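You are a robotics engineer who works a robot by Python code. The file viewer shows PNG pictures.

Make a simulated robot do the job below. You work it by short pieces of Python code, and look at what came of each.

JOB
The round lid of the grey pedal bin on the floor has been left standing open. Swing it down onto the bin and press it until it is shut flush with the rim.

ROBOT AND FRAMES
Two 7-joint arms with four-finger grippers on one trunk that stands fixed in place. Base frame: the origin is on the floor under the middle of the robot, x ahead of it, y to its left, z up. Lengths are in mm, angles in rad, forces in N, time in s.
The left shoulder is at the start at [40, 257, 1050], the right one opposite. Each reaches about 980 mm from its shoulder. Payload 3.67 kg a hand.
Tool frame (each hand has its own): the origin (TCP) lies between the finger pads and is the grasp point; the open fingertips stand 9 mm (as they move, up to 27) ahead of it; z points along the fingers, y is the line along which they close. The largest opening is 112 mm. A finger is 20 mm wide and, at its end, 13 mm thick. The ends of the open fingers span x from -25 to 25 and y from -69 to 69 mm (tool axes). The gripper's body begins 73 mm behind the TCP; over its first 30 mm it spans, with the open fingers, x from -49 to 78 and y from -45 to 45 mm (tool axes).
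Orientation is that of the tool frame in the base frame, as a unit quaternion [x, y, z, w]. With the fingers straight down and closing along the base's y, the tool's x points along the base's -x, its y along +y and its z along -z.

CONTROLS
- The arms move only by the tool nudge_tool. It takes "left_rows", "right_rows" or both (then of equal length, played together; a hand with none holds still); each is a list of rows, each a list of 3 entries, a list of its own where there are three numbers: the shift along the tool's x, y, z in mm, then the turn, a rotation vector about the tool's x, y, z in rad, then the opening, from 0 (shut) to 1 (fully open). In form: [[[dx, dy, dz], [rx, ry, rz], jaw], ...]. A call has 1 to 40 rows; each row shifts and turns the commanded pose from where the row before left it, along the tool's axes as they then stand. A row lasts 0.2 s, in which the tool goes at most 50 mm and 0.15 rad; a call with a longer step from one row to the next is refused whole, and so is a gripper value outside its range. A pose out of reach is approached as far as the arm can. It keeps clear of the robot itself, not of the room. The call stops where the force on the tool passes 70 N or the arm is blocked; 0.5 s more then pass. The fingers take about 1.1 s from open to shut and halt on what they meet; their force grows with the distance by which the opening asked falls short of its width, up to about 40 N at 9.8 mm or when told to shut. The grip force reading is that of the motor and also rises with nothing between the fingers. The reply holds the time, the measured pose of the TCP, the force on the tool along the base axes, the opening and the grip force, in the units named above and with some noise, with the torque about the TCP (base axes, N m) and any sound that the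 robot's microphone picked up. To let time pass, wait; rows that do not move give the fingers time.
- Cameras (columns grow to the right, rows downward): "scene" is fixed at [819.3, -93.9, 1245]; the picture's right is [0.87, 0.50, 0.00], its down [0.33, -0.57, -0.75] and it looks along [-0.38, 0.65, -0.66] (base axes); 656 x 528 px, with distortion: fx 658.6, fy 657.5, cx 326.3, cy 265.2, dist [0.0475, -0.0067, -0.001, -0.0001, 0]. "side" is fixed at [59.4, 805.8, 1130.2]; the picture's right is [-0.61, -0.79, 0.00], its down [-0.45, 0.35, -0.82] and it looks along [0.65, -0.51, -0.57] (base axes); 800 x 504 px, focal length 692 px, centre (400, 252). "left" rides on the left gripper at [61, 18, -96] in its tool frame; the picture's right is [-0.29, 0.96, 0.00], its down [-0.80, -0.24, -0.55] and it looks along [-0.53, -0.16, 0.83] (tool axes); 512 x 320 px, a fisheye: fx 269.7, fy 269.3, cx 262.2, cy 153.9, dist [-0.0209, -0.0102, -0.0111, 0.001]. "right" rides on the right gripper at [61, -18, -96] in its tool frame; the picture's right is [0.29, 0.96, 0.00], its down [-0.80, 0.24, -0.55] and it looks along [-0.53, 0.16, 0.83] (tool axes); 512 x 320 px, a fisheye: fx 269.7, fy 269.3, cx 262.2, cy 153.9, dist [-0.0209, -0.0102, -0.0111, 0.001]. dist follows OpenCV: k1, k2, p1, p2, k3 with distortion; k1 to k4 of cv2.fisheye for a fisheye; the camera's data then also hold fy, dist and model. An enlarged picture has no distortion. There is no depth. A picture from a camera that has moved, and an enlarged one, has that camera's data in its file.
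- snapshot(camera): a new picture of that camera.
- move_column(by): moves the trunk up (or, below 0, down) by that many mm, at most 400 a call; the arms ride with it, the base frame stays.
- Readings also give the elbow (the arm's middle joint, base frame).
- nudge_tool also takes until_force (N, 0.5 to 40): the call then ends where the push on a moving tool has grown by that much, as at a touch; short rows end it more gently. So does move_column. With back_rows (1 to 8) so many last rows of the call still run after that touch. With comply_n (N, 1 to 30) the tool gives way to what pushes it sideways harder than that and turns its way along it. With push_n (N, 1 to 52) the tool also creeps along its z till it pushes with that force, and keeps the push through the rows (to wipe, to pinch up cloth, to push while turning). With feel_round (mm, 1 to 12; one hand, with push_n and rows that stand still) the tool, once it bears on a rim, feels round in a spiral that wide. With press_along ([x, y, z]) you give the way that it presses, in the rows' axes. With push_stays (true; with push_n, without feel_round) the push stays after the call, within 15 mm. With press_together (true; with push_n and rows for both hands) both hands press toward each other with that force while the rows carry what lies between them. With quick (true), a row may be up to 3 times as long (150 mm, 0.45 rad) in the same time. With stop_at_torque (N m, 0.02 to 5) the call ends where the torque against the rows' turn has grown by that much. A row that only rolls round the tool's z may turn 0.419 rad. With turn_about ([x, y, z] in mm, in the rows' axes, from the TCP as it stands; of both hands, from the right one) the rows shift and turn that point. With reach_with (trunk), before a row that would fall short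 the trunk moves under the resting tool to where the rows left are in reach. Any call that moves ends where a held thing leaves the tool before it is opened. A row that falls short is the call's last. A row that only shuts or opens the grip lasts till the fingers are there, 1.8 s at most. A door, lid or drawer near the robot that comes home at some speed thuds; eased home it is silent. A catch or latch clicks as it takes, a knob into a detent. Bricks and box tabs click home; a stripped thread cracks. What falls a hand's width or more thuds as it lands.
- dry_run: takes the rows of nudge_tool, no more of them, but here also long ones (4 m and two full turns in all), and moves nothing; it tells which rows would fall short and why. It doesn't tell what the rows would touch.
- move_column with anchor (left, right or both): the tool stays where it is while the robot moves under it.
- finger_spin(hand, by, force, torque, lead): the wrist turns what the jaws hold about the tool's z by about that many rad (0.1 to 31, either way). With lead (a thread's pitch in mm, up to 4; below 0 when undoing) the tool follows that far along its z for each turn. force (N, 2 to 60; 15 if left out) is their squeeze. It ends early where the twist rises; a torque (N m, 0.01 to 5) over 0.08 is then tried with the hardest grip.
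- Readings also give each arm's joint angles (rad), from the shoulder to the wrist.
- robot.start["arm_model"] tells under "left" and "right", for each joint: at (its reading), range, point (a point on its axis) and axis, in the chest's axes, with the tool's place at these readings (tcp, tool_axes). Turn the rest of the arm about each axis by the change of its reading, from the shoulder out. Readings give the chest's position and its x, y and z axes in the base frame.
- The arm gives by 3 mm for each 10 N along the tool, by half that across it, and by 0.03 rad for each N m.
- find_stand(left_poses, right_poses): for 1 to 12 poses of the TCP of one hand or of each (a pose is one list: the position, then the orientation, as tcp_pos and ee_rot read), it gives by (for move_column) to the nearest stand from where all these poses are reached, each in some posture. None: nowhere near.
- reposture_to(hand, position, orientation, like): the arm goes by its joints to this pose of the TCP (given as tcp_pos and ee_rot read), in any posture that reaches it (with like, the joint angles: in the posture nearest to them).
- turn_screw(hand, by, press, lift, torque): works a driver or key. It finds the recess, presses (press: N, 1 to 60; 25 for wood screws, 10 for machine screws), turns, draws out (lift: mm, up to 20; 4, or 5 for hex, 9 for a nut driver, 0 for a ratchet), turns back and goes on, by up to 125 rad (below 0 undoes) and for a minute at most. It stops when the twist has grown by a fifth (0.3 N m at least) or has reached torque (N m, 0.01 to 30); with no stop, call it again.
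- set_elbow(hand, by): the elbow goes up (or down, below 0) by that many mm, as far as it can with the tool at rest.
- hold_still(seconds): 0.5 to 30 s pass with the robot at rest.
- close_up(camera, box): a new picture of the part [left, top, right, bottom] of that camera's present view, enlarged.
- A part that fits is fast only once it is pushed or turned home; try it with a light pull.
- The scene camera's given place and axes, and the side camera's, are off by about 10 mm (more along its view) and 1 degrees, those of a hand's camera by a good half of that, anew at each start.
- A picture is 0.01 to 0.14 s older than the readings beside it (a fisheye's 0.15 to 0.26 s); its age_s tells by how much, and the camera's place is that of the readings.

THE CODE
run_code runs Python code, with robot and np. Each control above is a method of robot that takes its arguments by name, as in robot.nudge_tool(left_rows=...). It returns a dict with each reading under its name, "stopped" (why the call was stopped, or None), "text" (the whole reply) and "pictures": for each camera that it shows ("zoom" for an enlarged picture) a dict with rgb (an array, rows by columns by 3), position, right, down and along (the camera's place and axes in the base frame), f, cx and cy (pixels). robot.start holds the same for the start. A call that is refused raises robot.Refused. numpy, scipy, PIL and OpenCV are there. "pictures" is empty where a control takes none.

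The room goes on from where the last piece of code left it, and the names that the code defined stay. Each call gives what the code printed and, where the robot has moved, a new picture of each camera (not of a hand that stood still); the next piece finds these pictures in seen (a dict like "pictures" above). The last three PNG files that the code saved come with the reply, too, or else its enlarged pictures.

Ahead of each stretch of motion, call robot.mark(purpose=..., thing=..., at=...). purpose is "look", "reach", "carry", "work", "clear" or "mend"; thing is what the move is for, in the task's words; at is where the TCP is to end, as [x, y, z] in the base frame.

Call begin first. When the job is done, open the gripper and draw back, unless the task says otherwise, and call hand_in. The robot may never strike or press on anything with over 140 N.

Request:
begin()

```text
The code runs in /workdir/runs/start0.
t: 0.0
left_tcp_pos: [453.0, 537.5, 899.0]
left_ee_rot: [-0.001, 1.0, -0.001, -0.001]
left_wrist_force: [1.0, -0.6, 0.0]
left_moment: [0.02, 0.01, 0.0]
left_finger_gap: 111.7
left_gripper_force: 0.1
left_joint angles: [0.344, 1.714, -0.253, 1.866, 1.724, -1.618, 0.258]
left_elbow: [53.9, 606.5, 1100.9]
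right_tcp_pos: [503.9, 59.3, 836.2]
right_ee_rot: [0.0, 1.0, 0.0, 0.0]
right_wrist_force: [-0.2, -0.2, 0.2]
right_moment: [0.01, -0.01, -0.02]
right_finger_gap: 112.0
right_gripper_force: 0.0
right_joint angles: [1.393, 0.272, -1.358, 1.656, -1.733, 1.745, -1.792]
right_elbow: [381.5, -323.7, 994.0]
trunk travel left (down, up): [-170.0, 344.0]
chest position: [4.6, 2.1, 1049.9]
chest axes: [[1.0, 0.0004, -0.0041], [-0.0004, 1.0, -0.0023], [0.0041, 0.0023, 1.0]]
at 0 s; pictures: scene, right, left, side
```

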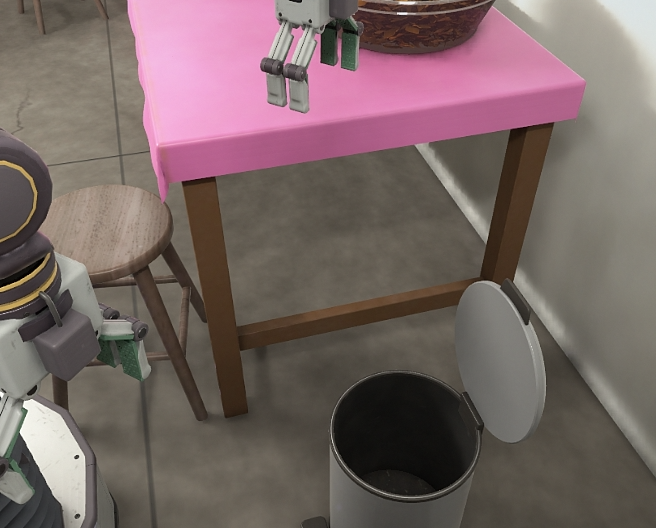

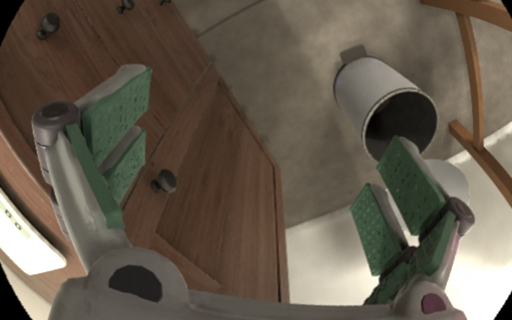

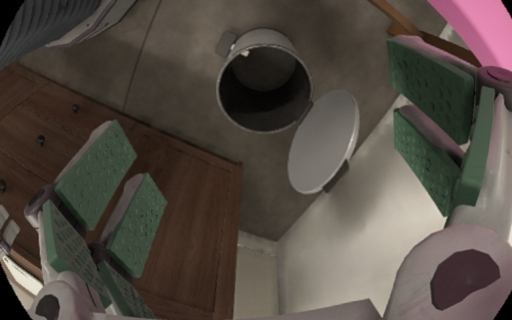

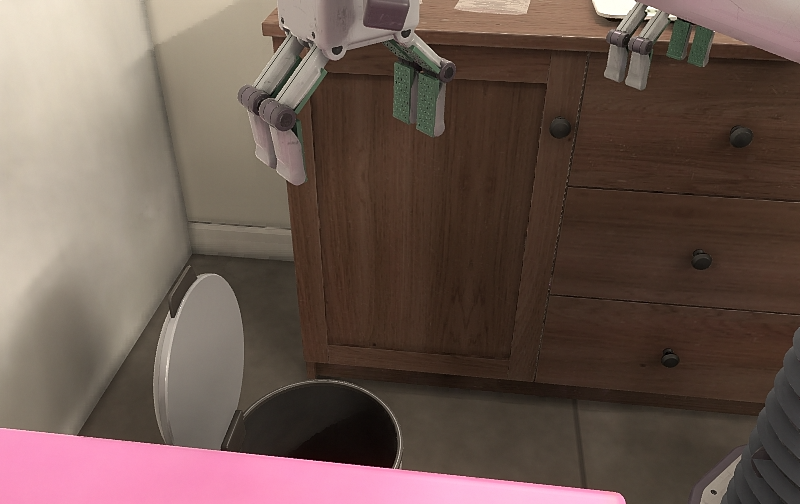

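```python
from PIL import Image
import os
print(robot.start.keys())
for k,p in robot.start['pictures'].items():
    print(k,{a:b for a,b in p.items() if a!='rgb'})
print(robot.start['arm_model'])
z1=robot.close_up(camera='scene',box=[310,260,570,528])
z2=robot.close_up(camera='side',box=[130,240,430,490])
z3=robot.close_up(camera='left',box=[200,10,380,210])
for z in (z1,z2,z3):
    print({a:(b if a!='rgb' else b.shape) for a,b in z['pictures']['zoom'].items()})
```

```text
dict_keys(['stopped', 'text', 't', 'left_tcp_pos', 'left_ee_rot', 'left_wrist_force', 'left_moment', 'left_finger_gap', 'left_gripper_force', 'left_joint angles', 'left_elbow', 'right_tcp_pos', 'right_ee_rot', 'right_wrist_force', 'right_moment', 'right_finger_gap', 'right_gripper_force', 'right_joint angles', 'right_elbow', 'trunk travel left (down, up)', 'chest position', 'chest axes', 'pictures', 'arm_model'])
scene {'position': array([ 819.3,  -93.9, 1245. ]), 'right': array([0.8657, 0.5005, 0.    ]), 'down': array([ 0.3309, -0.5724, -0.7503]), 'along': array([-0.3755,  0.6495, -0.6611]), 'f': 658.6, 'cx': 326.3, 'cy': 265.2, 'fy': 657.5, 'dist': array([ 0.0475, -0.0067, -0.001 , -0.0001,  0.    ]), 'model': 'radial', 'age_s': 0.04}
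right {'position': array([442.8,  40.5, 932.5]), 'right': array([-0.2885,  0.9575, -0.0014]), 'down': array([0.7972, 0.241 , 0.5534]), 'along': array([ 0.5302,  0.1585, -0.8329]), 'f': 269.7, 'cx': 262.2, 'cy': 153.9, 'fy': 269.3, 'dist': array([-0.0209, -0.0102, -0.0111,  0.001 ]), 'model': 'fisheye', 'age_s': 0.173}
left {'position': array([392.2, 556.3, 995.2]), 'right': array([2.868e-01, 9.580e-01, 1.000e-04]), 'down': array([ 0.7987, -0.2391,  0.5523]), 'along': array([ 0.5291, -0.1583, -0.8337]), 'f': 269.7, 'cx': 262.2, 'cy': 153.9, 'fy': 269.3, 'dist': array([-0.0209, -0.0102, -0.0111,  0.001 ]), 'model': 'fisheye', 'age_s': 0.179}
side {'position': array([  59.4,  805.8, 1130.2]), 'right': array([-0.6145, -0.7889,  0.    ]), 'down': array([-0.4472,  0.3483, -0.8238]), 'along': array([ 0.6499, -0.5062, -0.5669]), 'f': 692.4, 'cx': 400.0, 'cy': 252.0, 'age_s': 0.033}
{'left': {'at': [0.34418, 1.71374, -0.25377, 1.86611, 1.72526, -1.61827, 0.25761], 'range': [[-1.15192, 2.96706], [-0.40143, 2.56563], [-2.56563, 2.56563], [0.03491, 2.51327], [-2.86234, 2.86234], [-2.00713, 2.00713], [-3.00197, 3.00197]], 'point': [[35.7, 178.7, 1.5], [35.7, 254.1, 1.7], [30.6, 358.5, 16.0], [50.8, 603.0, 52.7], [182.1, 601.5, 64.6], [444.5, 532.5, 79.0], [444.9, 532.7, 24.0]], 'axis': [[0.0, -1.0, -0.0023], [0.94, -0.0008, 0.3413], [0.0487, -0.9895, -0.1362], [0.091, 0.1402, -0.9859], [-0.9658, 0.254, -0.0531], [-0.2541, -0.9672, -0.005], [-0.0066, -0.0035, 1.0]], 'slides': [False, False, False, False, False, False, False], 'tcp': [446.0, 533.3, -142.5], 'tool_axes': [[-1.0, -0.0007, -0.0066], [-0.0007, 1.0, 0.0035], [0.0066, 0.0035, -1.0]]}, 'right': {'at': [1.3926, 0.27262, -1.35699, 1.65597, -1.73294, 1.7455, -1.79176], 'range': [[-1.15192, 2.96706], [-0.40143, 2.56563], [-2.56563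, 2.56563], [0.03491, 2.51327], [-2.86234, 2.86234], [-2.00713, 2.00713], [-3.00197, 3.00197]], 'point': [[35.8, -183.5, 0.6], [35.8, -259.0, 0.5], [135.8, -287.3, -17.2], [378.7, -323.0, -53.0], [437.4, -206.3, -35.1], [495.6, 54.6, 13.6], [496.0, 54.8, -41.4]], 'axis': [[0.0, -1.0, -0.0023], [-0.1733, 0.0023, -0.9849], [0.9485, -0.2688, -0.1675], [0.1131, -0.2065, 0.9719], [0.2141, 0.9602, 0.1791], [-0.9758, 0.2187, -0.0062], [0.0072, 0.004, -1.0]], 'slides': [False, False, False, False, False, False, False], 'tcp': [497.2, 55.4, -207.9], 'tool_axes': [[-1.0, -0.0004, -0.0072], [-0.0004, 1.0, 0.004], [0.0072, 0.004, -1.0]]}}
{'position': array([ 819.3,  -93.9, 1245. ]), 'right': array([0.8657, 0.5005, 0.    ]), 'down': array([ 0.3309, -0.5724, -0.7503]), 'along': array([-0.3755,  0.6495, -0.6611]), 'f': 1301.6, 'cx': 104.7, 'cy': 10.3, 'age_s': 0.04, 'rgb': (527, 656, 3)}
{'position': array([  59.4,  805.8, 1130.2]), 'right': array([-0.6145, -0.7889,  0.    ]), 'down': array([-0.4472,  0.3483, -0.8238]), 'along': array([ 0.6499, -0.5062, -0.5669]), 'f': 1395.8, 'cx': 641.9, 'cy': 24.2, 'age_s': 0.033, 'rgb': (504, 800, 3)}
{'position': array([392.2, 556.3, 995.2]), 'right': array([2.868e-01, 9.580e-01, 1.000e-04]), 'down': array([ 0.7987, -0.2391,  0.5523]), 'along': array([ 0.5291, -0.1583, -0.8337]), 'f': 581.9, 'cx': 177.4, 'cy': 379.1, 'age_s': 0.179, 'rgb': (512, 512, 3)}
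at 0 s; pictures: 002_zoom.png, 003_zoom.png, 004_zoom.png
```

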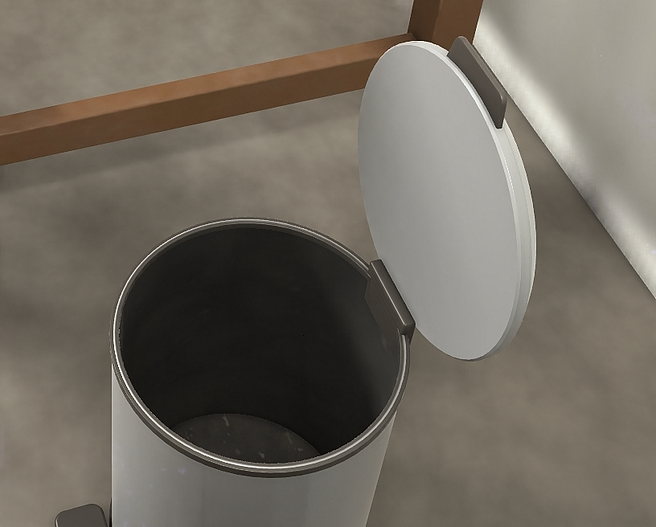

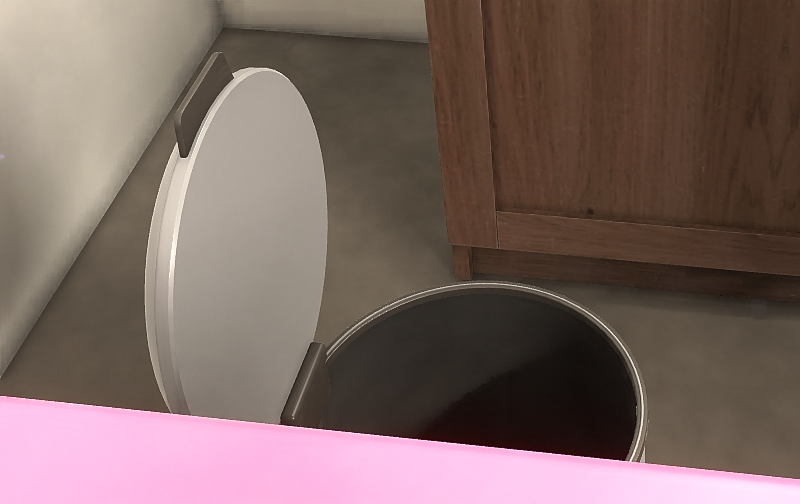

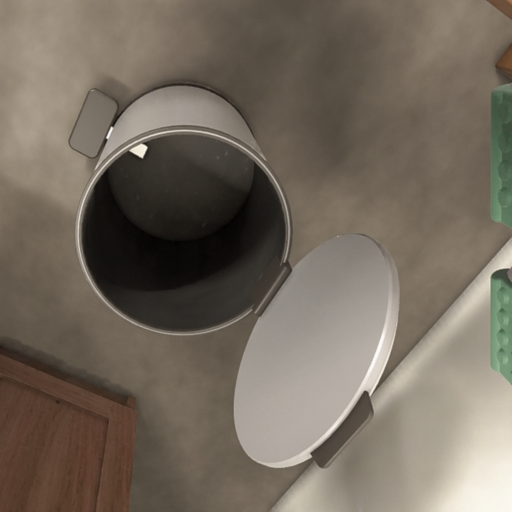

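```python
import cv2
from scipy.optimize import least_squares
from scipy.spatial.transform import Rotation as R
S,D,L=[z['pictures']['zoom'] for z in (z1,z2,z3)]
def ray(c,u,v):
    fy=c.get('fy',c['f'])
    if 'dist' in c and c.get('model'):
        K=np.array([[c['f'],0,c['cx']],[0,fy,c['cy']],[0,0,1]])
        pt=np.array([[[u,v]]],float)
        x,y=(cv2.fisheye.undistortPoints(pt,K,c['dist']) if c['model']=='fisheye' else cv2.undistortPoints(pt,K,c['dist']))[0,0]
    else: x,y=(u-c['cx'])/c['f'],(v-c['cy'])/fy
    d=c['along']+x*c['right']+y*c['down']
    return np.array(c['position'],float),d/np.linalg.norm(d)
def proj(c,P):
    P=np.atleast_2d(P)-c['position']
    Q=np.stack([P@c['right'],P@c['down'],P@c['along']],1)
    fy=c.get('fy',c['f'])
    K=np.array([[c['f'],0,c['cx']],[0,fy,c['cy']],[0,0,1]])
    if 'dist' in c and c.get('model'):
        if c['model']=='fisheye': return cv2.fisheye.projectPoints(Q[None],np.zeros(3),np.zeros(3),K,c['dist'])[0][0]
        return cv2.projectPoints(Q,np.zeros(3),np.zeros(3),K,c['dist'])[0][:,0]
    return np.stack([c['cx']+c['f']*Q[:,0]/Q[:,2],c['cy']+fy*Q[:,1]/Q[:,2]],1)
def tri(*obs):
    A=np.zeros((3,3));b=np.zeros(3);rs=[]
    for c,u,v in obs:
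        o,d=ray(c,u,v);M=np.eye(3)-np.outer(d,d);A+=M;b+=M@o;rs.append((o,M))
    P=np.linalg.solve(A,b)
    return P.round(1),[round(float(np.linalg.norm(M@(P-o))),1) for o,M in rs]
def onz(c,u,v,z):
    o,d=ray(c,u,v);return (o+d*(z-o[2])/d[2]).round(1)
print('tab +y top',tri((S,462,37),(D,176,113),(L,373,413)))
print('tab -y top',tri((S,506,96),(D,219,52),(L,324,468)))
print('tab -y base',tri((S,500,128),(D,233,78),(L,313,455)))
print('tab +y base',tri((S,449,55),(D,183,157),(L,366,392)))
print('hinge +y',tri((S,376,261),(D,287,419),(L,288,264)))
print('hinge -y',tri((S,410,326),(D,318,343),(L,257,315)))
rimS=[(112,330),(130,275),(180,232),(245,218),(310,229),(350,250),(409,365),(392,420),(345,460),(270,477),(200,462),(150,425),(120,375)]
rimD=[(340,337),(400,298),(480,282),(560,296),(620,343),(645,400),(644,450)]
rimL=[(77,230),(90,180),(130,141),(185,126),(240,143),(280,185),(292,230),(240,321),(185,335),(130,320),(90,278)]
for z in (280,300,320,340,360,380,400):
    out=[]
    for c,pts in ((S,rimS),(D,rimD),(L,rimL)):
        P=np.array([onz(c,*p,z) for p in pts])[:,:2]
        r=least_squares(lambda q:np.linalg.norm(P-q[:2],axis=1)-q[2],[*P.mean(0),100])
        out.append((r.x.round(1).tolist(),round(float(np.std(r.fun)),1)))
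    print(z,out)
```

```text
tab +y top (array([704.3, 624.7, 630.5]), [10.9, 14.8, 4.8])
tab -y top (array([748.8, 580. , 630.8]), [9.4, 12.8, 3.5])
tab -y base (array([752. , 573.9, 607.3]), [10.1, 12.2, 2.4])
tab +y base (array([698.5, 627.4, 606.5]), [10.4, 13.5, 3.1])
hinge +y (array([680.4, 605.7, 379. ]), [6.7, 15.3, 9.5])
hinge -y (array([729. , 558.1, 380.7]), [8.0, 14.2, 6.5])
280 [([604.0, 549.7, 131.0], 1.4), ([702.9, 473.0, 136.9], 1.6), ([647.0, 489.5, 136.0], 1.2)]
300 [([608.5, 536.4, 128.3], 1.4), ([687.8, 480.8, 133.7], 1.6), ([639.9, 491.4, 132.3], 1.1)]
320 [([613.0, 523.0, 125.6], 1.4), ([672.6, 488.7, 130.5], 1.5), ([632.8, 493.2, 128.4], 1.1)]
340 [([617.4, 509.7, 122.8], 1.3), ([657.5, 496.4, 127.3], 1.5), ([625.6, 495.1, 124.6], 1.1)]
360 [([621.9, 496.4, 120.1], 1.3), ([642.4, 504.3, 124.1], 1.4), ([618.5, 497.0, 120.8], 1.0)]
380 [([626.3, 483.0, 117.4], 1.3), ([627.2, 512.1, 120.8], 1.4), ([611.4, 498.9, 117.0], 1.0)]
400 [([630.8, 469.7, 114.7], 1.2), ([612.0, 520.0, 117.6], 1.4), ([604.3, 500.7, 113.2], 1.0)]
at 0 s; pictures: none, as the robot has not moved
```

```python
P0=robot.start['pictures']
sc,sd,lf,rt=P0['scene'],P0['side'],P0['left'],P0['right']
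print('leg foot',onz(sc,225,417,0),onz(sc,247,412,0))
for z in (700,750,800):
    print(z,'corners',onz(sc,160,148,z),onz(sc,585,80,z),'side edge',onz(sd,0,428,z),onz(sd,622,492,z))
print('wall base scene',onz(sc,415,146,0),onz(sc,540,320,0),onz(sc,655,482,0))
print('wall base side',onz(sd,192,254,0),onz(sd,80,432,0))
print('wall base left',onz(L,270,511,0),onz(L,511,240,0))
print('cabinet',onz(sd,318,377,0),onz(sd,760,417,0))
a=robot.close_up(camera='scene',box=[445,270,565,360])
b=robot.close_up(camera='side',box=[140,255,260,335])
c=robot.close_up(camera='right',box=[320,35,480,215])
```

```text
leg foot [174.2 564.5   0. ] [209.4 600.4   0. ]
700 corners [146.7 551.4 700. ] [ 661.1 1115.3  700. ] side edge [553.3 826.9 700. ] [209.7 483.6 700. ]
750 corners [208.4 492.2 750. ] [ 675.6 1004.3  750. ] side edge [495.9 824.5 750. ] [192.3 521.1 750. ]
800 corners [270.1 433.  800. ] [690.2 893.4 800. ] side edge [438.5 822.  800. ] [174.8 558.5 800. ]
wall base scene [  63.4 1849.3    0. ] [ 701.4 1220.2    0. ] [1036.4  882.     0. ]
wall base side [1713.6  273.3    0. ] [1242.5  731.9    0. ]
wall base left [1453.8  472.     0. ] [ 910.2 1018.1    0. ]
cabinet [1073.2  253.2    0. ] [ 390.9 -428.3    0. ]
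at 0 s; pictures: 005_zoom.png, 006_zoom.png, 007_zoom.png
```

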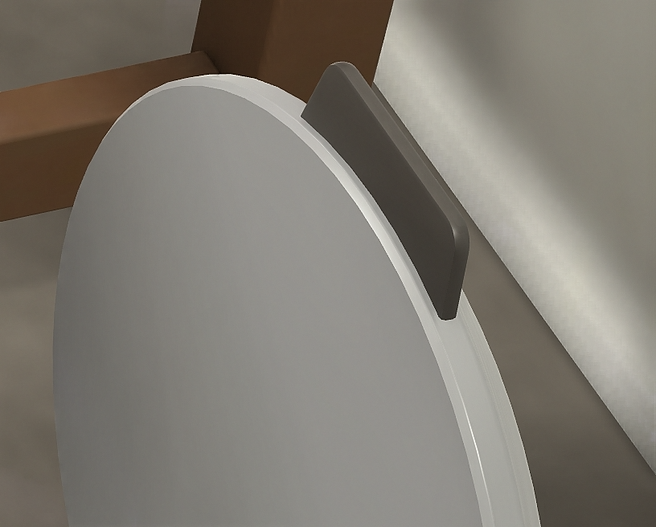

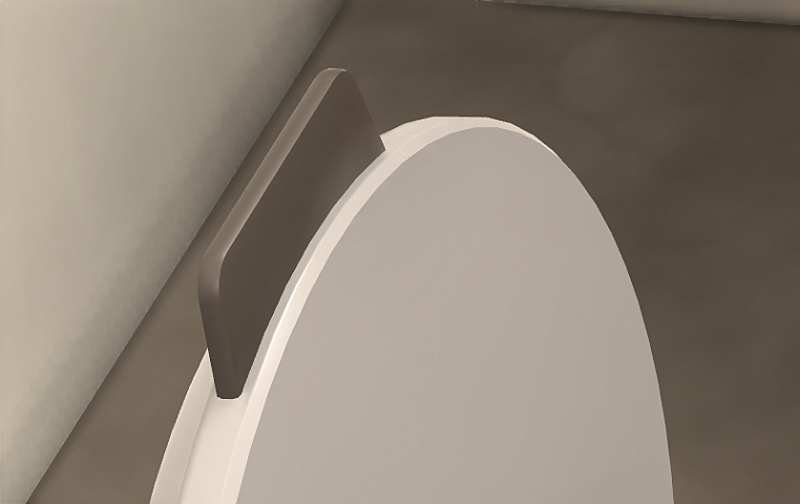

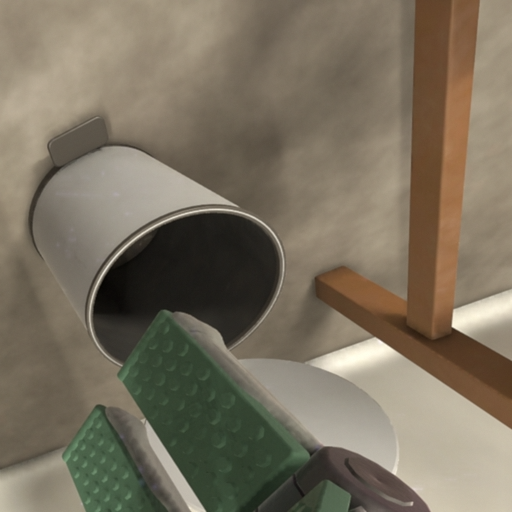

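```python
A,B,C=[z['pictures']['zoom'] for z in (a,b,c)]
d=robot.close_up(camera='scene',box=[440,375,520,450])
e=robot.close_up(camera='side',box=[225,20,475,200])
f=robot.close_up(camera='scene',box=[245,0,385,120])
Dd,E,F=[z['pictures']['zoom'] for z in (d,e,f)]
```

```text
at 0 s; pictures: 008_zoom.png, 009_zoom.png, 010_zoom.png
```

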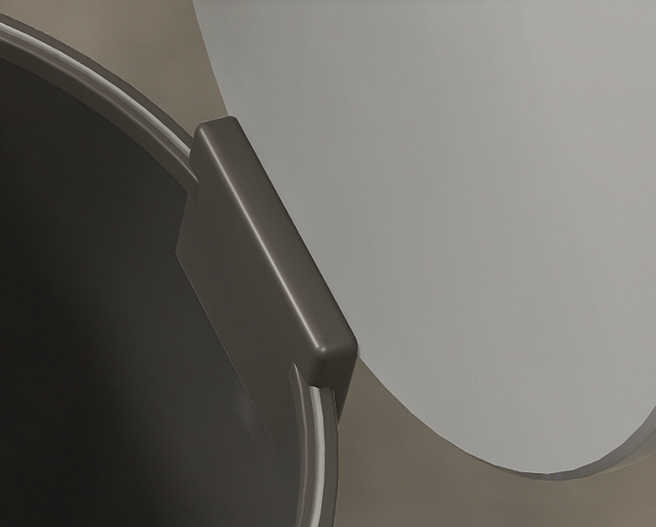

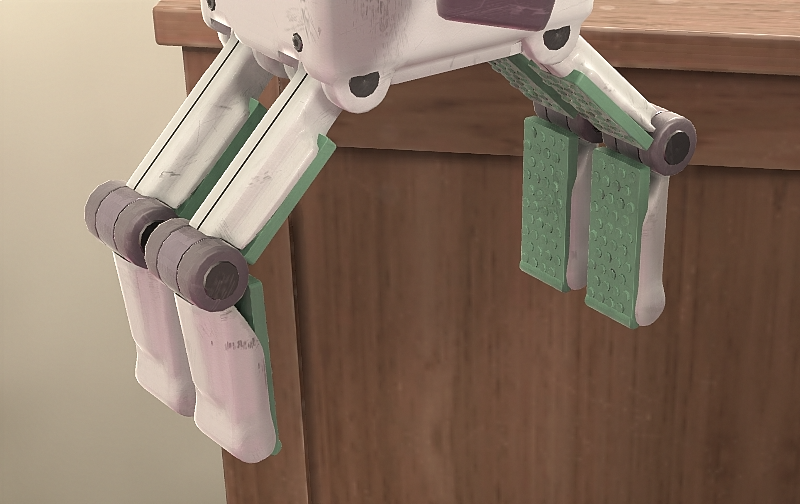

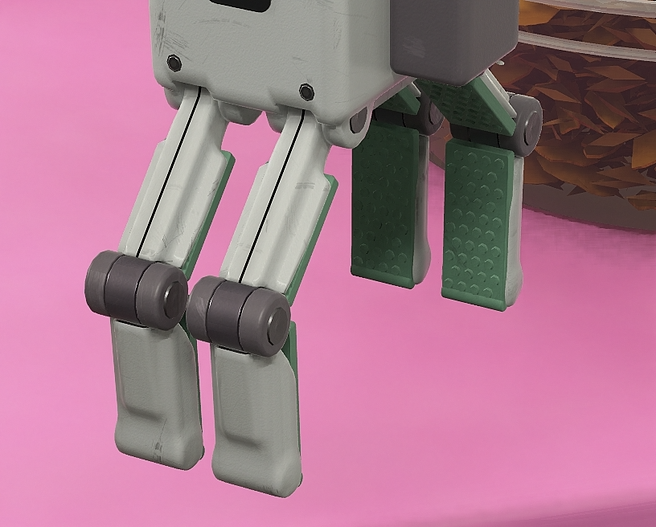

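```python
def adj(c,q):
    Rm=R.from_rotvec(q[3:6]).as_matrix()
    c2=dict(c);c2['position']=c['position']+q[:3]
    for k in('right','down','along'):c2[k]=Rm@c[k]
    return c2
known=[(1,E,(520,270),(478,481.5,890)),(1,E,(563,292),(458,481.5,890)),(1,E,(586,305),(448,481.5,890)),(1,E,(632,328),(428,481.5,890)),
(0,F,(351,274),(428,593.5,890)),(0,F,(411,287),(448,593.5,890)),(0,F,(441,296),(458,593.5,890)),(0,F,(504,310),(478,593.5,890)),
(1,sd,(667,57),(529,3.3,827)),(1,sd,(703,67),(479,3.3,827))]
for i,c_,uv,P in known: print(i,uv,proj(c_,np.array(P,float)).round(0))
rimC=[(85,320),(95,280),(130,238),(175,213),(215,205),(255,215),(280,245),(285,270),(270,310),(240,343),(100,355)]
lidS=[(359,150),(366,92),(390,52),(412,45),(445,66),(480,110),(505,170),(518,230),(518,290),(500,343),(468,360),(430,343),(372,235)]
lidD=[(262,71),(290,80),(315,128),(327,200),(325,280),(316,330),(184,400),(173,330),(174,260),(190,170),(220,100),(243,77)]
lidL=[(345,235),(305,255),(245,350),(234,405),(245,450),(275,467),(375,245),(389,285),(378,345),(350,400),(310,447)]
def frame(m):
    n=np.array([np.cos(m[2]),np.sin(m[2]),0]);w=np.array([-n[1],n[0],0]);return np.array([m[0],m[1],0]),n,w
Z=np.array([0,0,1.])
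def dist(c,uv,P):
    o,d=ray(c,*uv);v=P-o;v=v-d*(v@d);return [v@c['right'],v@c['down']]
def res(x):
    q=x[:24].reshape(4,6);m=x[24:]
    O,n,w=frame(m);H,Rr,lu,lz,th,Rl,tr,tt,tw,bu,bz,bw,tb=m[3:]
    r=[]
    for i,(sp,sr) in enumerate([(8,.012),(8,.012),(4,.007),(4,.007)]): r+=list(q[i,:3]/sp)+list(q[i,3:]/sr)
    for i,c_,uv,P in known: r+=list(np.array(dist(adj(c_,q[i]),uv,np.array(P,float)))/2.5)
    for i,c_,pts in((0,S,rimS),(1,D,rimD),(2,L,rimL),(3,C,rimC)):
        cc=adj(c_,q[i])
        for p in pts:
            o,d=ray(cc,*p);P=o+d*(H-o[2])/d[2];r.append((np.linalg.norm((P-O)[:2])-Rr)/1.5)
    er=-n*np.cos(th)+Z*np.sin(th);en=n*np.sin(th)+Z*np.cos(th);LC=O+n*lu+Z*lz
    for i,c_,pts in((0,S,lidS),(1,D,lidD),(2,L,lidL)):
        cc=adj(c_,q[i])
        for p in pts:
            o,d=ray(cc,*p);P=o+d*((LC-o)@en)/(d@en);r.append((np.linalg.norm(P-LC)-Rl)/2.5)
    pts=[(LC+er*tr+en*tt+w*tw,[(0,A,(338,60)),(1,B,(207,272)),(2,L,(374,414))]),
         (LC+er*tr+en*tt-w*tw,[(0,A,(464,227)),(1,B,(337,65)),(2,L,(324,469))]),
         (LC+er*tb+en*tt+w*tw,[(1,B,(229,398)),(2,L,(366,392))]),
         (LC+er*tb+en*tt-w*tw,[(0,A,(448,320)),(2,L,(313,455))]),
         (O+n*bu+Z*bz+w*bw,[(0,Dd,(216,120)),(1,D,(288,419)),(2,L,(288,264))]),
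         (O+n*bu+Z*bz-w*bw,[(0,Dd,(338,350)),(1,D,(318,343)),(2,L,(257,315))])]
    for P,obs in pts:
        for i,c_,uv in obs: r+=list(np.array(dist(adj(c_,q[i]),uv,P))/1.5)
    return np.array(r)
x0=np.r_[np.zeros(24),622,498,.8,365,120,130,495,1.7,120,138,5,33,118,380,33,115]
sol=least_squares(res,x0,x_scale='jac')
cov=np.linalg.inv(sol.jac.T@sol.jac);sg=np.sqrt(np.diag(cov))
print(sol.cost,len(sol.fun));print(sol.x[:24].reshape(4,6).round(3))
for nme,v,s in zip('cx cy yaw H Rr lu lz th Rl tr tt tw bu bz bw tb'.split(),sol.x[24:],sg[24:]):print(nme,round(v,3),round(s,3))
```

```text
1 (520, 270) [[535. 303.]]
1 (563, 292) [[578. 326.]]
1 (586, 305) [[600. 338.]]
1 (632, 328) [[645. 363.]]
0 (351, 274) [[397. 264.]]
0 (411, 287) [[459. 279.]]
0 (441, 296) [[490. 287.]]
0 (504, 310) [[554. 303.]]
1 (667, 57) [[670.  64.]]
1 (703, 67) [[705.  75.]]
46.19139932696713 154
[[ 1.1484e+01  3.7100e-01  1.7320e+01 -1.6000e-02  5.0000e-03 -9.0000e-03]
 [ 5.0670e+00 -3.4880e+00 -7.4560e+00 -5.0000e-03  1.6000e-02 -4.0000e-03]
 [ 4.1370e+00 -2.6600e-01 -9.0600e+00 -1.0000e-03 -9.0000e-03 -2.0000e-03]
 [ 8.8500e-01  3.6690e+00 -3.1490e+00 -1.0000e-03  1.0000e-03  1.0000e-03]]
cx 629.826 2.776
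cy 495.672 2.474
yaw 0.786 0.005
H 350.165 5.094
Rr 122.027 0.945
lu 130.342 1.217
lz 478.317 4.026
th 1.648 0.006
Rl 121.8 1.107
tr 141.958 1.877
tt 6.603 1.071
tw 34.747 0.644
bu 115.931 1.271
bz 364.731 5.105
bw 34.379 0.765
tb 116.639 1.908
at 0 s; pictures: none, as the robot has not moved
```

```python
q=sol.x[:24].reshape(4,6);m=sol.x[24:]
O,n,w=frame(m);H,Rr,lu,lz,th0,Rl=m[3:9]
print('table corner',tri((adj(sc,q[0]),160,148),(adj(sd,q[1]),622,492)))
er0=-n*np.cos(th0)+Z*np.sin(th0);en0=n*np.sin(th0)+Z*np.cos(th0);LC=O+n*lu+Z*lz
for nm,c_,i,pts in(('D',D,1,[(146,290),(155,290),(173,290),(160,190),(152,360)]),('S',S,0,[(536,230),(530,230),(518,230),(525,165)])):
    for p in pts:
        o,d_=ray(adj(c_,q[i]),*p)
        print(nm,p,[ (t,round(float(np.linalg.norm(o+d_*((LC+en0*t-o)@en0)/(d_@en0)-LC-en0*t)),1)) for t in (0,8,12,16,20,24)])
def Rtool(phi):
    z=n*np.sin(phi)-Z*np.cos(phi);y=n*np.cos(phi)+Z*np.sin(phi);return R.from_matrix(np.stack([np.cross(y,z),y,z],1))
def mkrows(p0,R0,poses):
    rows=[];p,Rc=np.array(p0,float),R0
    for P,Rn,j in poses:
        rows.append([Rc.inv().apply(P-p).tolist(),(Rc.inv()*Rn).as_rotvec().tolist(),float(j)]);p,Rc=P,Rn
    return rows
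hinge=O+n*122+Z*356
def lidpt(th,r,t): return hinge+(-n*np.cos(th)+Z*np.sin(th))*r+(n*np.sin(th)+Z*np.cos(th))*(t-2)
p0=np.array(robot.start['left_tcp_pos']);R0=R.from_quat(robot.start['left_ee_rot'])
poses=[(lidpt(np.radians(t),258,5),Rtool(np.radians(ph)),.4) for t,ph in((95,28),(70,32),(45,38),(20,45),(0,50))]
for k in (1,3,5):
    r=robot.dry_run(left_rows=mkrows(p0,R0,poses[:k]));print({a:b for a,b in r.items() if a!='pictures'})
```

```text
table corner (array([193.2, 514.8, 738.7]), [2.7, 2.7])
D (146, 290) [(0, 152.3), (8, 136.5), (12, 128.7), (16, 120.8), (20, 112.9), (24, 105.1)]
D (155, 290) [(0, 142.1), (8, 126.1), (12, 118.1), (16, 110.2), (20, 102.2), (24, 94.3)]
D (173, 290) [(0, 120.8), (8, 104.5), (12, 96.3), (16, 88.2), (20, 80.1), (24, 72.1)]
D (160, 190) [(0, 150.8), (8, 135.4), (12, 127.8), (16, 120.2), (20, 112.7), (24, 105.3)]
D (152, 360) [(0, 147.3), (8, 132.9), (12, 125.9), (16, 119.0), (20, 112.3), (24, 105.8)]
S (536, 230) [(0, 145.2), (8, 132.0), (12, 125.4), (16, 118.9), (20, 112.4), (24, 106.0)]
S (530, 230) [(0, 137.8), (8, 124.6), (12, 118.0), (16, 111.4), (20, 104.9), (24, 98.4)]
S (518, 230) [(0, 122.8), (8, 109.4), (12, 102.7), (16, 96.1), (20, 89.6), (24, 83.1)]
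S (525, 165) [(0, 147.9), (8, 134.4), (12, 127.7), (16, 120.9), (20, 114.2), (24, 107.4)]
{'stopped': None, 'text': 'every row is in reach', 'every row is in reach': ''}
{'stopped': None, 'text': 'every row is in reach', 'every row is in reach': ''}
{'stopped': None, 'text': 'every row is in reach', 'every row is in reach': ''}
at 0 s; pictures: scene, side
```

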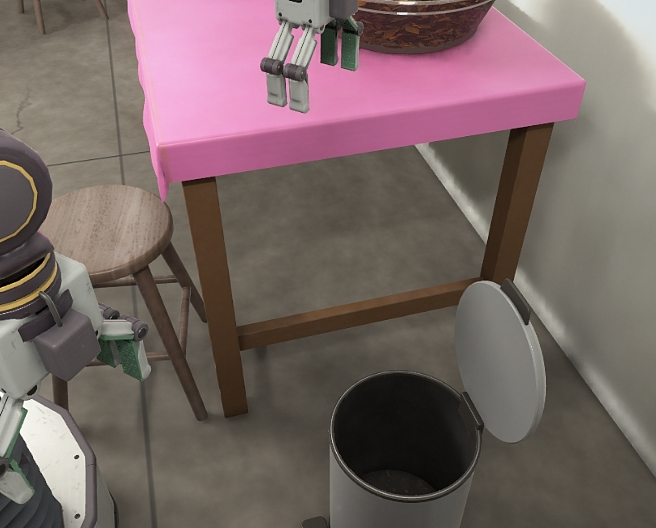

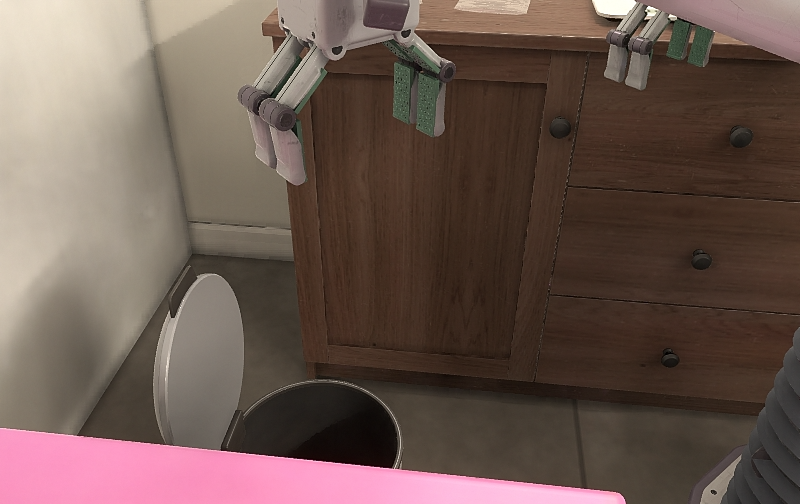

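```python
tabtip=LC+er0*142+en0*6.6
R1=Rtool(np.radians(28))
Pin=tabtip-R1.apply([0,15,-15])
Ppre=Pin-R1.apply([0,0,70])
print(tabtip,Pin,Ppre)
N=11;poses=[]
c1=p0+(Ppre-p0)*np.array([.4,.3,.2]);c2=Ppre-R1.apply([0,0,80])
dR=(R0.inv()*R1).as_rotvec()
for i in range(1,N+1):
    t=i/N;s=t*t*(3-2*t)
    P=(1-s)**3*p0+3*(1-s)**2*s*c1+3*(1-s)*s*s*c2+s**3*Ppre
    poses.append((P,R0*R.from_rotvec(dR*s),1+(70/112-1)*t))
rows=mkrows(p0,R0,poses)
print([round(np.linalg.norm(r_[0])) for r_ in rows],max(np.linalg.norm(r_[1]) for r_ in rows))
dr=robot.dry_run(left_rows=rows);print(dr['text'])
robot.mark(purpose='reach',thing='lid of the pedal bin',at=Pin.round().tolist())
r=robot.nudge_tool(left_rows=rows);print(r['text'])
cur=poses[-1]
```

```text
[734.27095257 600.28506125 619.39058   ] [729.8889066  595.89595891 599.10429267] [706.66995198 572.63961499 660.91062417]
[8, 23, 36, 46, 52, 53, 48, 39, 28, 17, 6] 0.1252039746453802
every row is in reach
Traceback (most recent call last):
  File "code7", line 17, in <module>
    r=robot.nudge_tool(left_rows=rows);print(r['text'])
Refused: row 5 steps farther than a row can; nothing moved
at 0 s; pictures: scene, side
```

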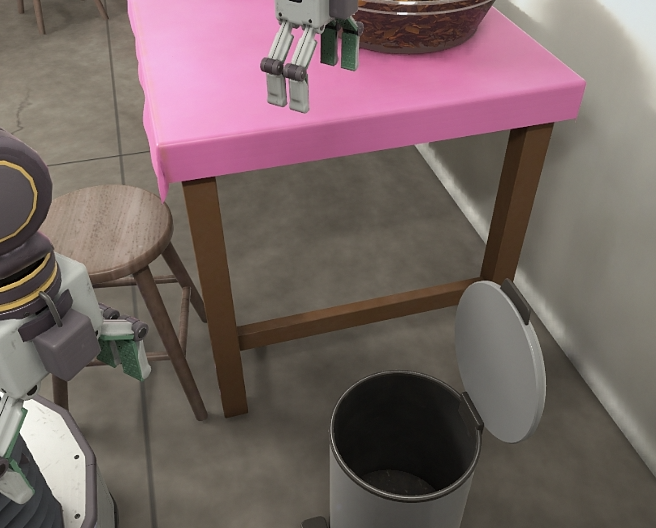

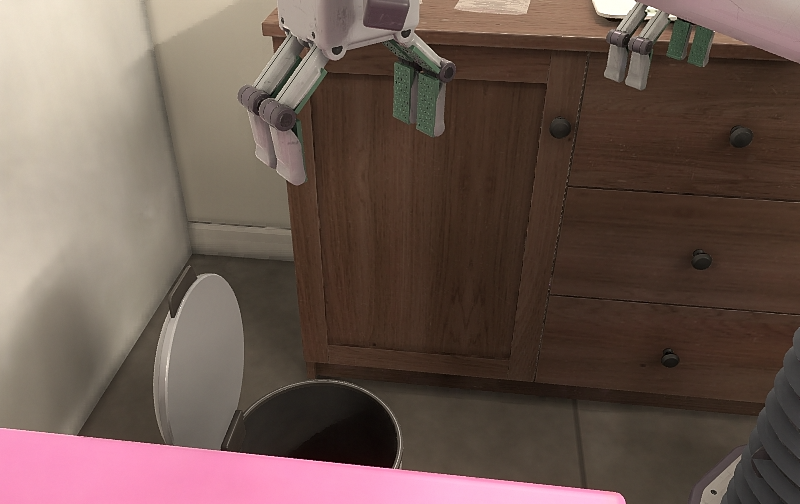

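```python
N=13;poses=[]
for i in range(1,N+1):
    t=i/N;s=t*t*(3-2*t)
    P=(1-s)**3*p0+3*(1-s)**2*s*c1+3*(1-s)*s*s*c2+s**3*Ppre
    poses.append((P,R0*R.from_rotvec(dR*s),1+(70/112-1)*t))
rows=mkrows(p0,R0,poses)
robot.mark(purpose='reach',thing='lid of the pedal bin',at=Pin.round().tolist())
r=robot.nudge_tool(left_rows=rows);print(r['text'])
cur=poses[-1]
g1=robot.close_up(camera='scene',box=[440,200,600,330])['pictures']['zoom']
g2=robot.close_up(camera='side',box=[100,190,300,330])['pictures']['zoom']
g3=robot.close_up(camera='left',box=[110,20,400,300])['pictures']['zoom']
```

```text
t: 3.2
left_tcp_pos: [704.9, 573.0, 660.7]
left_ee_rot: [0.373, 0.896, 0.224, 0.092]
left_wrist_force: [0.0, 0.3, 0.3]
left_moment: [-0.01, 0.02, 0.0]
left_finger_gap: 69.6
left_gripper_force: 0.0
left_joint angles: [0.766, 0.859, -0.714, 1.171, 0.651, -1.239, -0.616]
left_elbow: [226.3, 509.9, 889.5]
right_tcp_pos: [503.6, 59.1, 836.1]
right_ee_rot: [0.0, 1.0, -0.001, 0.0]
right_wrist_force: [-0.3, -0.4, -0.3]
right_moment: [0.0, -0.01, 0.02]
right_finger_gap: 112.0
right_gripper_force: 0.1
right_joint angles: [1.395, 0.272, -1.356, 1.658, -1.731, 1.749, -1.789]
right_elbow: [382.9, -321.0, 994.2]
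left joints allow a turn about the tool's z of: [2.443, -4.538]
trunk travel left (down, up): [-170.0, 344.0]
chest position: [6.3, 2.7, 1049.1]
chest axes: [[1.0, 0.0, -0.005], [0.0, 1.0, -0.002], [0.005, 0.002, 1.0]]
at 3 s; pictures: scene, left, side, 019_zoom.png, 020_zoom.png, 021_zoom.png
```

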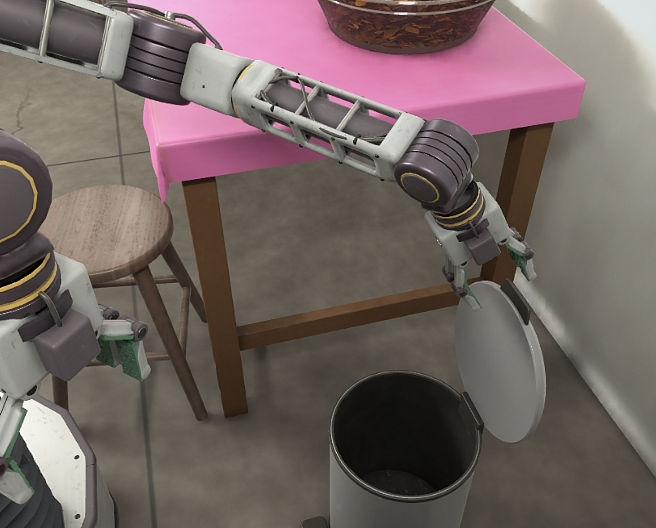

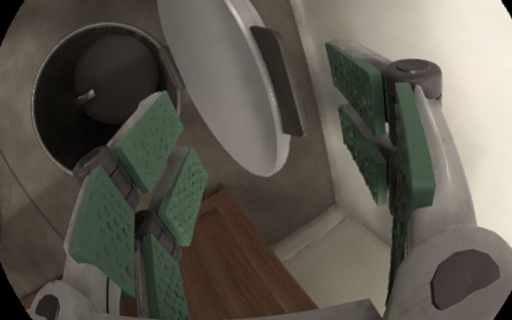

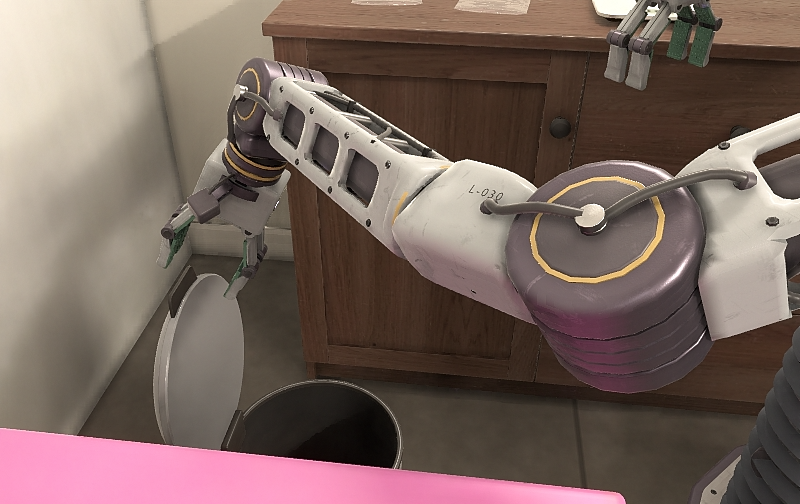

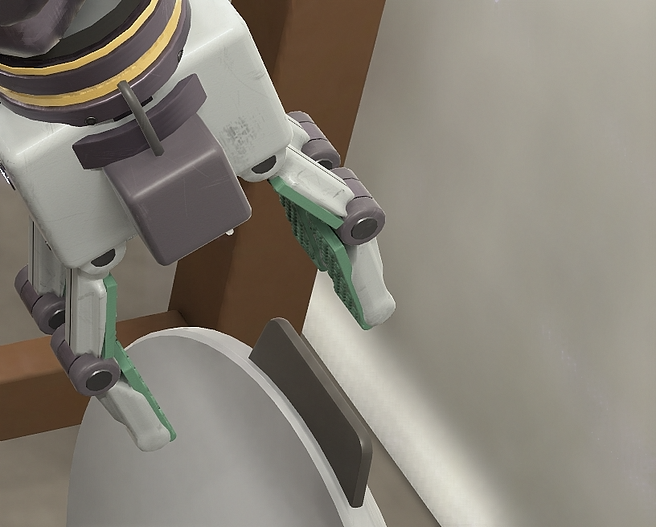

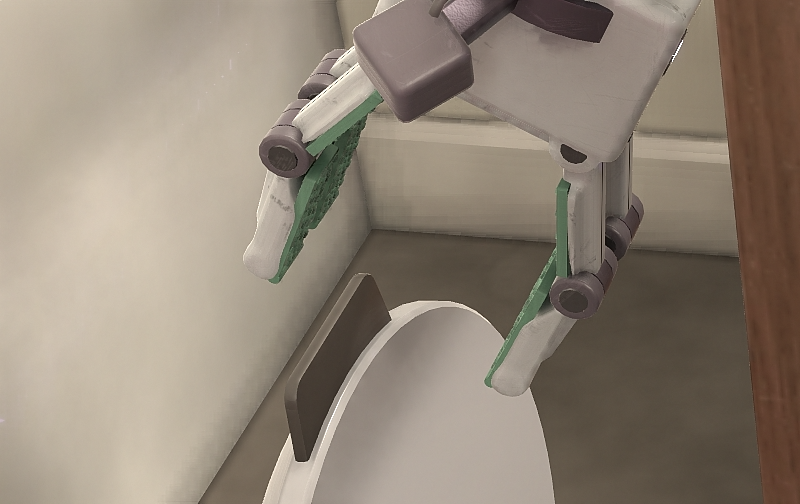

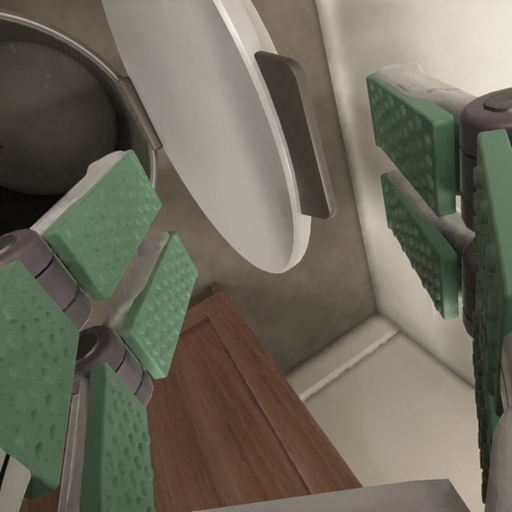

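```python
pm=np.array(r['left_tcp_pos']);Rm_=R.from_quat(r['left_ee_rot'])
lf2=seen['left']
def adjh(c,qq,Rt):
    T=Rt*R0.inv();return adj(c,np.r_[T.apply(qq[:3]),T.apply(qq[3:])])
rimL2=[(32,105),(40,70),(65,38),(105,22),(140,30),(38,140),(60,170)]
def res2(x):
    rr=list(res(x[:-1]));qq=x[:24].reshape(4,6);m=x[24:-1];ft=x[-1]
    O,n,w=frame(m);H,Rr,lu,lz,th,Rl,tr,tt,tw,bu,bz,bw,tb=m[3:]
    er=-n*np.cos(th)+Z*np.sin(th);en=n*np.sin(th)+Z*np.cos(th);LC=O+n*lu+Z*lz
    rr.append((ft-22)/3)
    T=lambda v:pm+Rm_.apply(v)
    G3=adjh(g3,qq[2],Rm_)
    for c_,uv,P,s in [(adj(g1,qq[0]),(363,329),T([-25,35,ft]),1),(adj(g1,qq[0]),(176,438),T([-25,-35,ft]),1),
        (adj(g2,qq[1]),(278,283),T([25,35,ft]),1),(adj(g2,qq[1]),(485,384),T([25,-35,ft]),1),
        (G3,(134,151),T([25,-35,ft]),.7),(G3,(367,76),T([25,35,ft]),.7),(G3,(198,273),T([-25,-35,ft]),.7),(G3,(386,226),T([-25,35,ft]),.7),
        (G3,(298,60),LC+er*tr+en*tt+w*tw,1),(G3,(333,218),LC+er*tr+en*tt-w*tw,1),(G3,(258,52),LC+er*tb+en*tt+w*tw,1),
        (G3,(124,78),O+n*bu+Z*bz+w*bw,1.5),(G3,(158,148),O+n*bu+Z*bz-w*bw,1.5)]:
        rr+=list(np.array(dist(c_,uv,P))/s)
    cc=adjh(lf2,qq[2],Rm_)
    for p in rimL2:
        o,d=ray(cc,*p);P=o+d*(H-o[2])/d[2];rr.append((np.linalg.norm((P-O)[:2])-Rr)/2)
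    return np.array(rr)
sol2=least_squares(res2,np.r_[sol.x,22],x_scale='jac')
sg=np.sqrt(np.diag(np.linalg.inv(sol2.jac.T@sol2.jac)))
print(sol2.cost,len(sol2.fun),sol2.fun[154:].round(1))
for nme,v,s in zip('cx cy yaw H Rr lu lz th Rl tr tt tw bu bz bw tb ft'.split(),sol2.x[24:],sg[24:]):print(nme,round(v,3),round(s,3))
AM=robot.start['arm_model']['left']
def fk(qj,rd):
    Rc=np.eye(3);tc=np.zeros(3);pts=[]
    for i in range(7):
        p=np.array(AM['point'][i]);ax=np.array(AM['axis'][i]);ax=ax/np.linalg.norm(ax)
        pts.append(Rc@p+tc)
        Ri=R.from_rotvec(ax*(qj[i]-AM['at'][i])).as_matrix()
        tc=tc+Rc@(p-Ri@p);Rc=Rc@Ri
    Cx=np.array(rd['chest axes']).T;Cp=np.array(rd['chest position'])
    return Cp+Cx@(Rc@np.array(AM['tcp'])+tc),R.from_matrix(Cx@Rc@np.array(AM['tool_axes']).T),[Cp+Cx@p for p in pts]
def ik(qj,P,Rt,rd):
    qj=np.array(qj,float)
    for it in range(30):
        p,Rr_,_=fk(qj,rd);e=np.r_[(P-p)/1000,(Rt*Rr_.inv()).as_rotvec()]
        if np.linalg.norm(e)<1e-4:break
        J=np.zeros((6,7))
        for k in range(7):
            q2=qj.copy();q2[k]+=1e-4;p2,R2,_=fk(q2,rd);J[:,k]=np.r_[(p2-p)/1000,(R2*Rr_.inv()).as_rotvec()]/1e-4
        dq=J.T@np.linalg.solve(J@J.T+1e-5*np.eye(6),e);qj+=dq*min(1,.1/np.abs(dq).max())
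    return qj
qj=robot.start['left_joint angles']
for P,Rt,j in poses: qj=ik(qj,P,Rt,r)
print('predicted',qj.round(2),fk(qj,r)[2][3].round(),'actual',r['left_joint angles'],r['left_elbow'])
for phe in (50,28):
    qj=r['left_joint angles']
    for t in np.linspace(95,0,11):
        qj=ik(qj,lidpt(np.radians(t),250,5),Rtool(np.radians(28+(phe-28)*(95-t)/95)),r);print(phe,t,qj.round(2),fk(qj,r)[2][3].round())
```

```text
65.28514351305336 188 [-0.7  1.1  0.8  0.7  0.  -0.1 -0.  -0.4 -0.6 -0.5 -0.4 -1.  -0.   0.6
  0.4  0.6  0.3 -1.3 -1.   1.   0.4  0.6  2.6 -0.3  0.3  0.5  0.7 -0.4
 -0.7 -0.7 -0.4 -1.1  0.9  2.4]
cx 635.143 0.888
cy 495.582 0.889
yaw 0.787 0.004
H 347.856 2.796
Rr 122.603 0.498
lu 130.83 0.813
lz 476.871 2.365
th 1.644 0.005
Rl 122.51 0.793
tr 142.6 1.521
tt 6.828 0.991
tw 35.082 0.47
bu 116.898 0.894
bz 362.377 2.932
bw 34.355 0.632
tb 117.015 1.615
ft 19.781 1.454
predicted [ 0.77  0.84 -0.71  1.14  0.65 -1.23 -0.62] [234. 505. 888.] actual [0.766, 0.859, -0.714, 1.171, 0.651, -1.239, -0.616] [226.3, 509.9, 889.5]
50 95.0 [ 0.86  0.7  -0.74  0.79  0.63 -1.05 -0.75] [272. 465. 883.]
50 85.5 [ 0.72  0.8  -0.75  1.08  0.58 -1.11 -0.57] [231. 494. 870.]
50 76.0 [ 0.62  0.87 -0.75  1.28  0.52 -1.14 -0.42] [202. 511. 865.]
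50 66.5 [ 0.53  0.91 -0.77  1.42  0.44 -1.15 -0.29] [180. 520. 860.]
50 57.0 [ 0.46  0.92 -0.79  1.52  0.34 -1.17 -0.16] [164. 523. 853.]
50 47.5 [ 0.39  0.91 -0.82  1.57  0.23 -1.17 -0.05] [152. 519. 842.]
50 38.0 [ 0.34  0.88 -0.86  1.58  0.11 -1.17  0.05] [144. 511. 828.]
50 28.5 [ 0.31  0.82 -0.89  1.54 -0.01 -1.15  0.13] [139. 497. 811.]
50 19.0 [ 0.28  0.76 -0.93  1.45 -0.13 -1.12  0.22] [137. 479. 793.]
50 9.5 [ 0.27  0.67 -0.97  1.33 -0.25 -1.08  0.3 ] [138. 456. 775.]
50 0.0 [ 0.29  0.58 -1.    1.15 -0.36 -1.01  0.4 ] [146. 426. 758.]
28 95.0 [ 0.86  0.7  -0.74  0.79  0.63 -1.05 -0.75] [272. 465. 883.]
28 85.5 [ 0.74  0.79 -0.74  1.05  0.62 -1.13 -0.61] [236. 491. 872.]
28 76.0 [ 0.64  0.85 -0.74  1.23  0.6  -1.17 -0.5 ] [209. 507. 866.]
28 66.5 [ 0.56  0.89 -0.74  1.37  0.57 -1.19 -0.39] [189. 517. 862.]
28 57.0 [ 0.49  0.91 -0.76  1.46  0.53 -1.2  -0.3 ] [173. 521. 856.]
28 47.5 [ 0.43  0.91 -0.78  1.52  0.48 -1.19 -0.22] [161. 520. 847.]
28 38.0 [ 0.39  0.89 -0.8   1.53  0.43 -1.17 -0.16] [153. 515. 836.]
28 28.5 [ 0.35  0.85 -0.83  1.51  0.36 -1.14 -0.1 ] [148. 505. 823.]
28 19.0 [ 0.33  0.8  -0.86  1.45  0.31 -1.09 -0.06] [147. 491. 808.]
28 9.5 [ 0.32  0.73 -0.88  1.35  0.25 -1.03 -0.04] [148. 473. 793.]
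28 0.0 [ 0.33  0.66 -0.91  1.2   0.21 -0.94 -0.03] [155. 451. 778.]
at 3 s; pictures: none, as the robot has not moved
```

```python
q=sol2.x[:24].reshape(4,6);m=sol2.x[24:-1]
O,n,w=frame(m);H,Rr,lu,lz,th0,Rl=m[3:9]
TC=tri((adj(sc,q[0]),160,148),(adj(sd,q[1]),622,492))[0];print(TC)
er0=-n*np.cos(th0)+Z*np.sin(th0);en0=n*np.sin(th0)+Z*np.cos(th0);LC=O+n*lu+Z*lz
tabtip=LC+er0*143+en0*6.8
hinge=O+n*123+Z*354
print(tabtip,lidpt(th0,266,6.8))
def dtable(P):
    v=P-TC;return np.linalg.norm([max(0,-v@n),max(0,-v@w),max(0,v[2])])
def swivel(qj,dz):
    p,Rr_,pts=fk(qj,r);z0=pts[3][2]
    def f(x):
        p2,R2,pp=fk(x,r);return np.r_[p2-p,1000*(R2*Rr_.inv()).as_rotvec(),pp[3][2]-z0-dz]
    return least_squares(f,qj).x
for dz in (0,50,80,110,140):
    q0=swivel(np.array(r['left_joint angles']),dz)
    for phe in (50,28):
        qj=q0;md=1e9
        for t in np.linspace(95,0,11):
            qj=ik(qj,lidpt(np.radians(t),250,5),Rtool(np.radians(28+(phe-28)*(95-t)/95)),r);pp=fk(qj,r)[2]
            md=min(md,min(dtable(a_+(b_-a_)*s) for a_,b_ in((pp[1],pp[3]),(pp[3],pp[4]),(pp[4],pp[5])) for s in np.linspace(0,1,10)))
        print(dz,phe,round(md),q0.round(2),qj.round(2),pp[3].round())
```

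```text
[193.8 514.4 736.6]
[739.73071335 600.41497712 618.98889823] [739.15300431 599.8359108  618.93440705]
0 50 55 [ 0.77  0.86 -0.71  1.17  0.65 -1.24 -0.62] [ 0.3   0.56 -1.    1.12 -0.36 -1.    0.4 ] [151. 421. 757.]
0 28 56 [ 0.77  0.86 -0.71  1.17  0.65 -1.24 -0.62] [ 0.34  0.64 -0.91  1.17  0.21 -0.93 -0.04] [160. 446. 777.]
50 50 77 [ 1.    0.97 -1.15  1.17  0.87 -1.13 -0.49] [ 0.53  0.63 -1.42  1.12 -0.16 -1.05  0.6 ] [198. 439. 791.]
50 28 84 [ 1.    0.97 -1.15  1.17  0.87 -1.13 -0.49] [ 0.58  0.73 -1.35  1.17  0.38 -0.88  0.19] [203. 468. 817.]
80 50 104 [ 1.18  0.99 -1.43  1.17  0.99 -1.06 -0.43] [ 0.68  0.64 -1.69  1.12 -0.03 -1.06  0.72] [228. 440. 812.]
80 28 111 [ 1.18  0.99 -1.43  1.17  0.99 -1.06 -0.43] [ 0.75  0.74 -1.63  1.17  0.47 -0.83  0.32] [232. 470. 842.]
110 50 138 [ 1.36  0.99 -1.74  1.17  1.11 -0.98 -0.38] [ 0.82  0.6  -1.96  1.12  0.1  -1.05  0.85] [258. 432. 833.]
110 28 141 [ 1.36  0.99 -1.74  1.17  1.11 -0.98 -0.38] [ 0.91  0.72 -1.91  1.17  0.56 -0.78  0.45] [260. 464. 866.]
140 50 172 [ 1.55  0.96 -2.03  1.17  1.24 -0.89 -0.33] [ 0.95  0.55 -2.21  1.12  0.22 -1.04  0.97] [286. 417. 851.]
140 28 173 [ 1.55  0.96 -2.03  1.17  1.24 -0.89 -0.33] [ 1.05  0.66 -2.17  1.17  0.64 -0.72  0.58] [288. 451. 888.]
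at 3 s; pictures: none, as the robot has not moved
```

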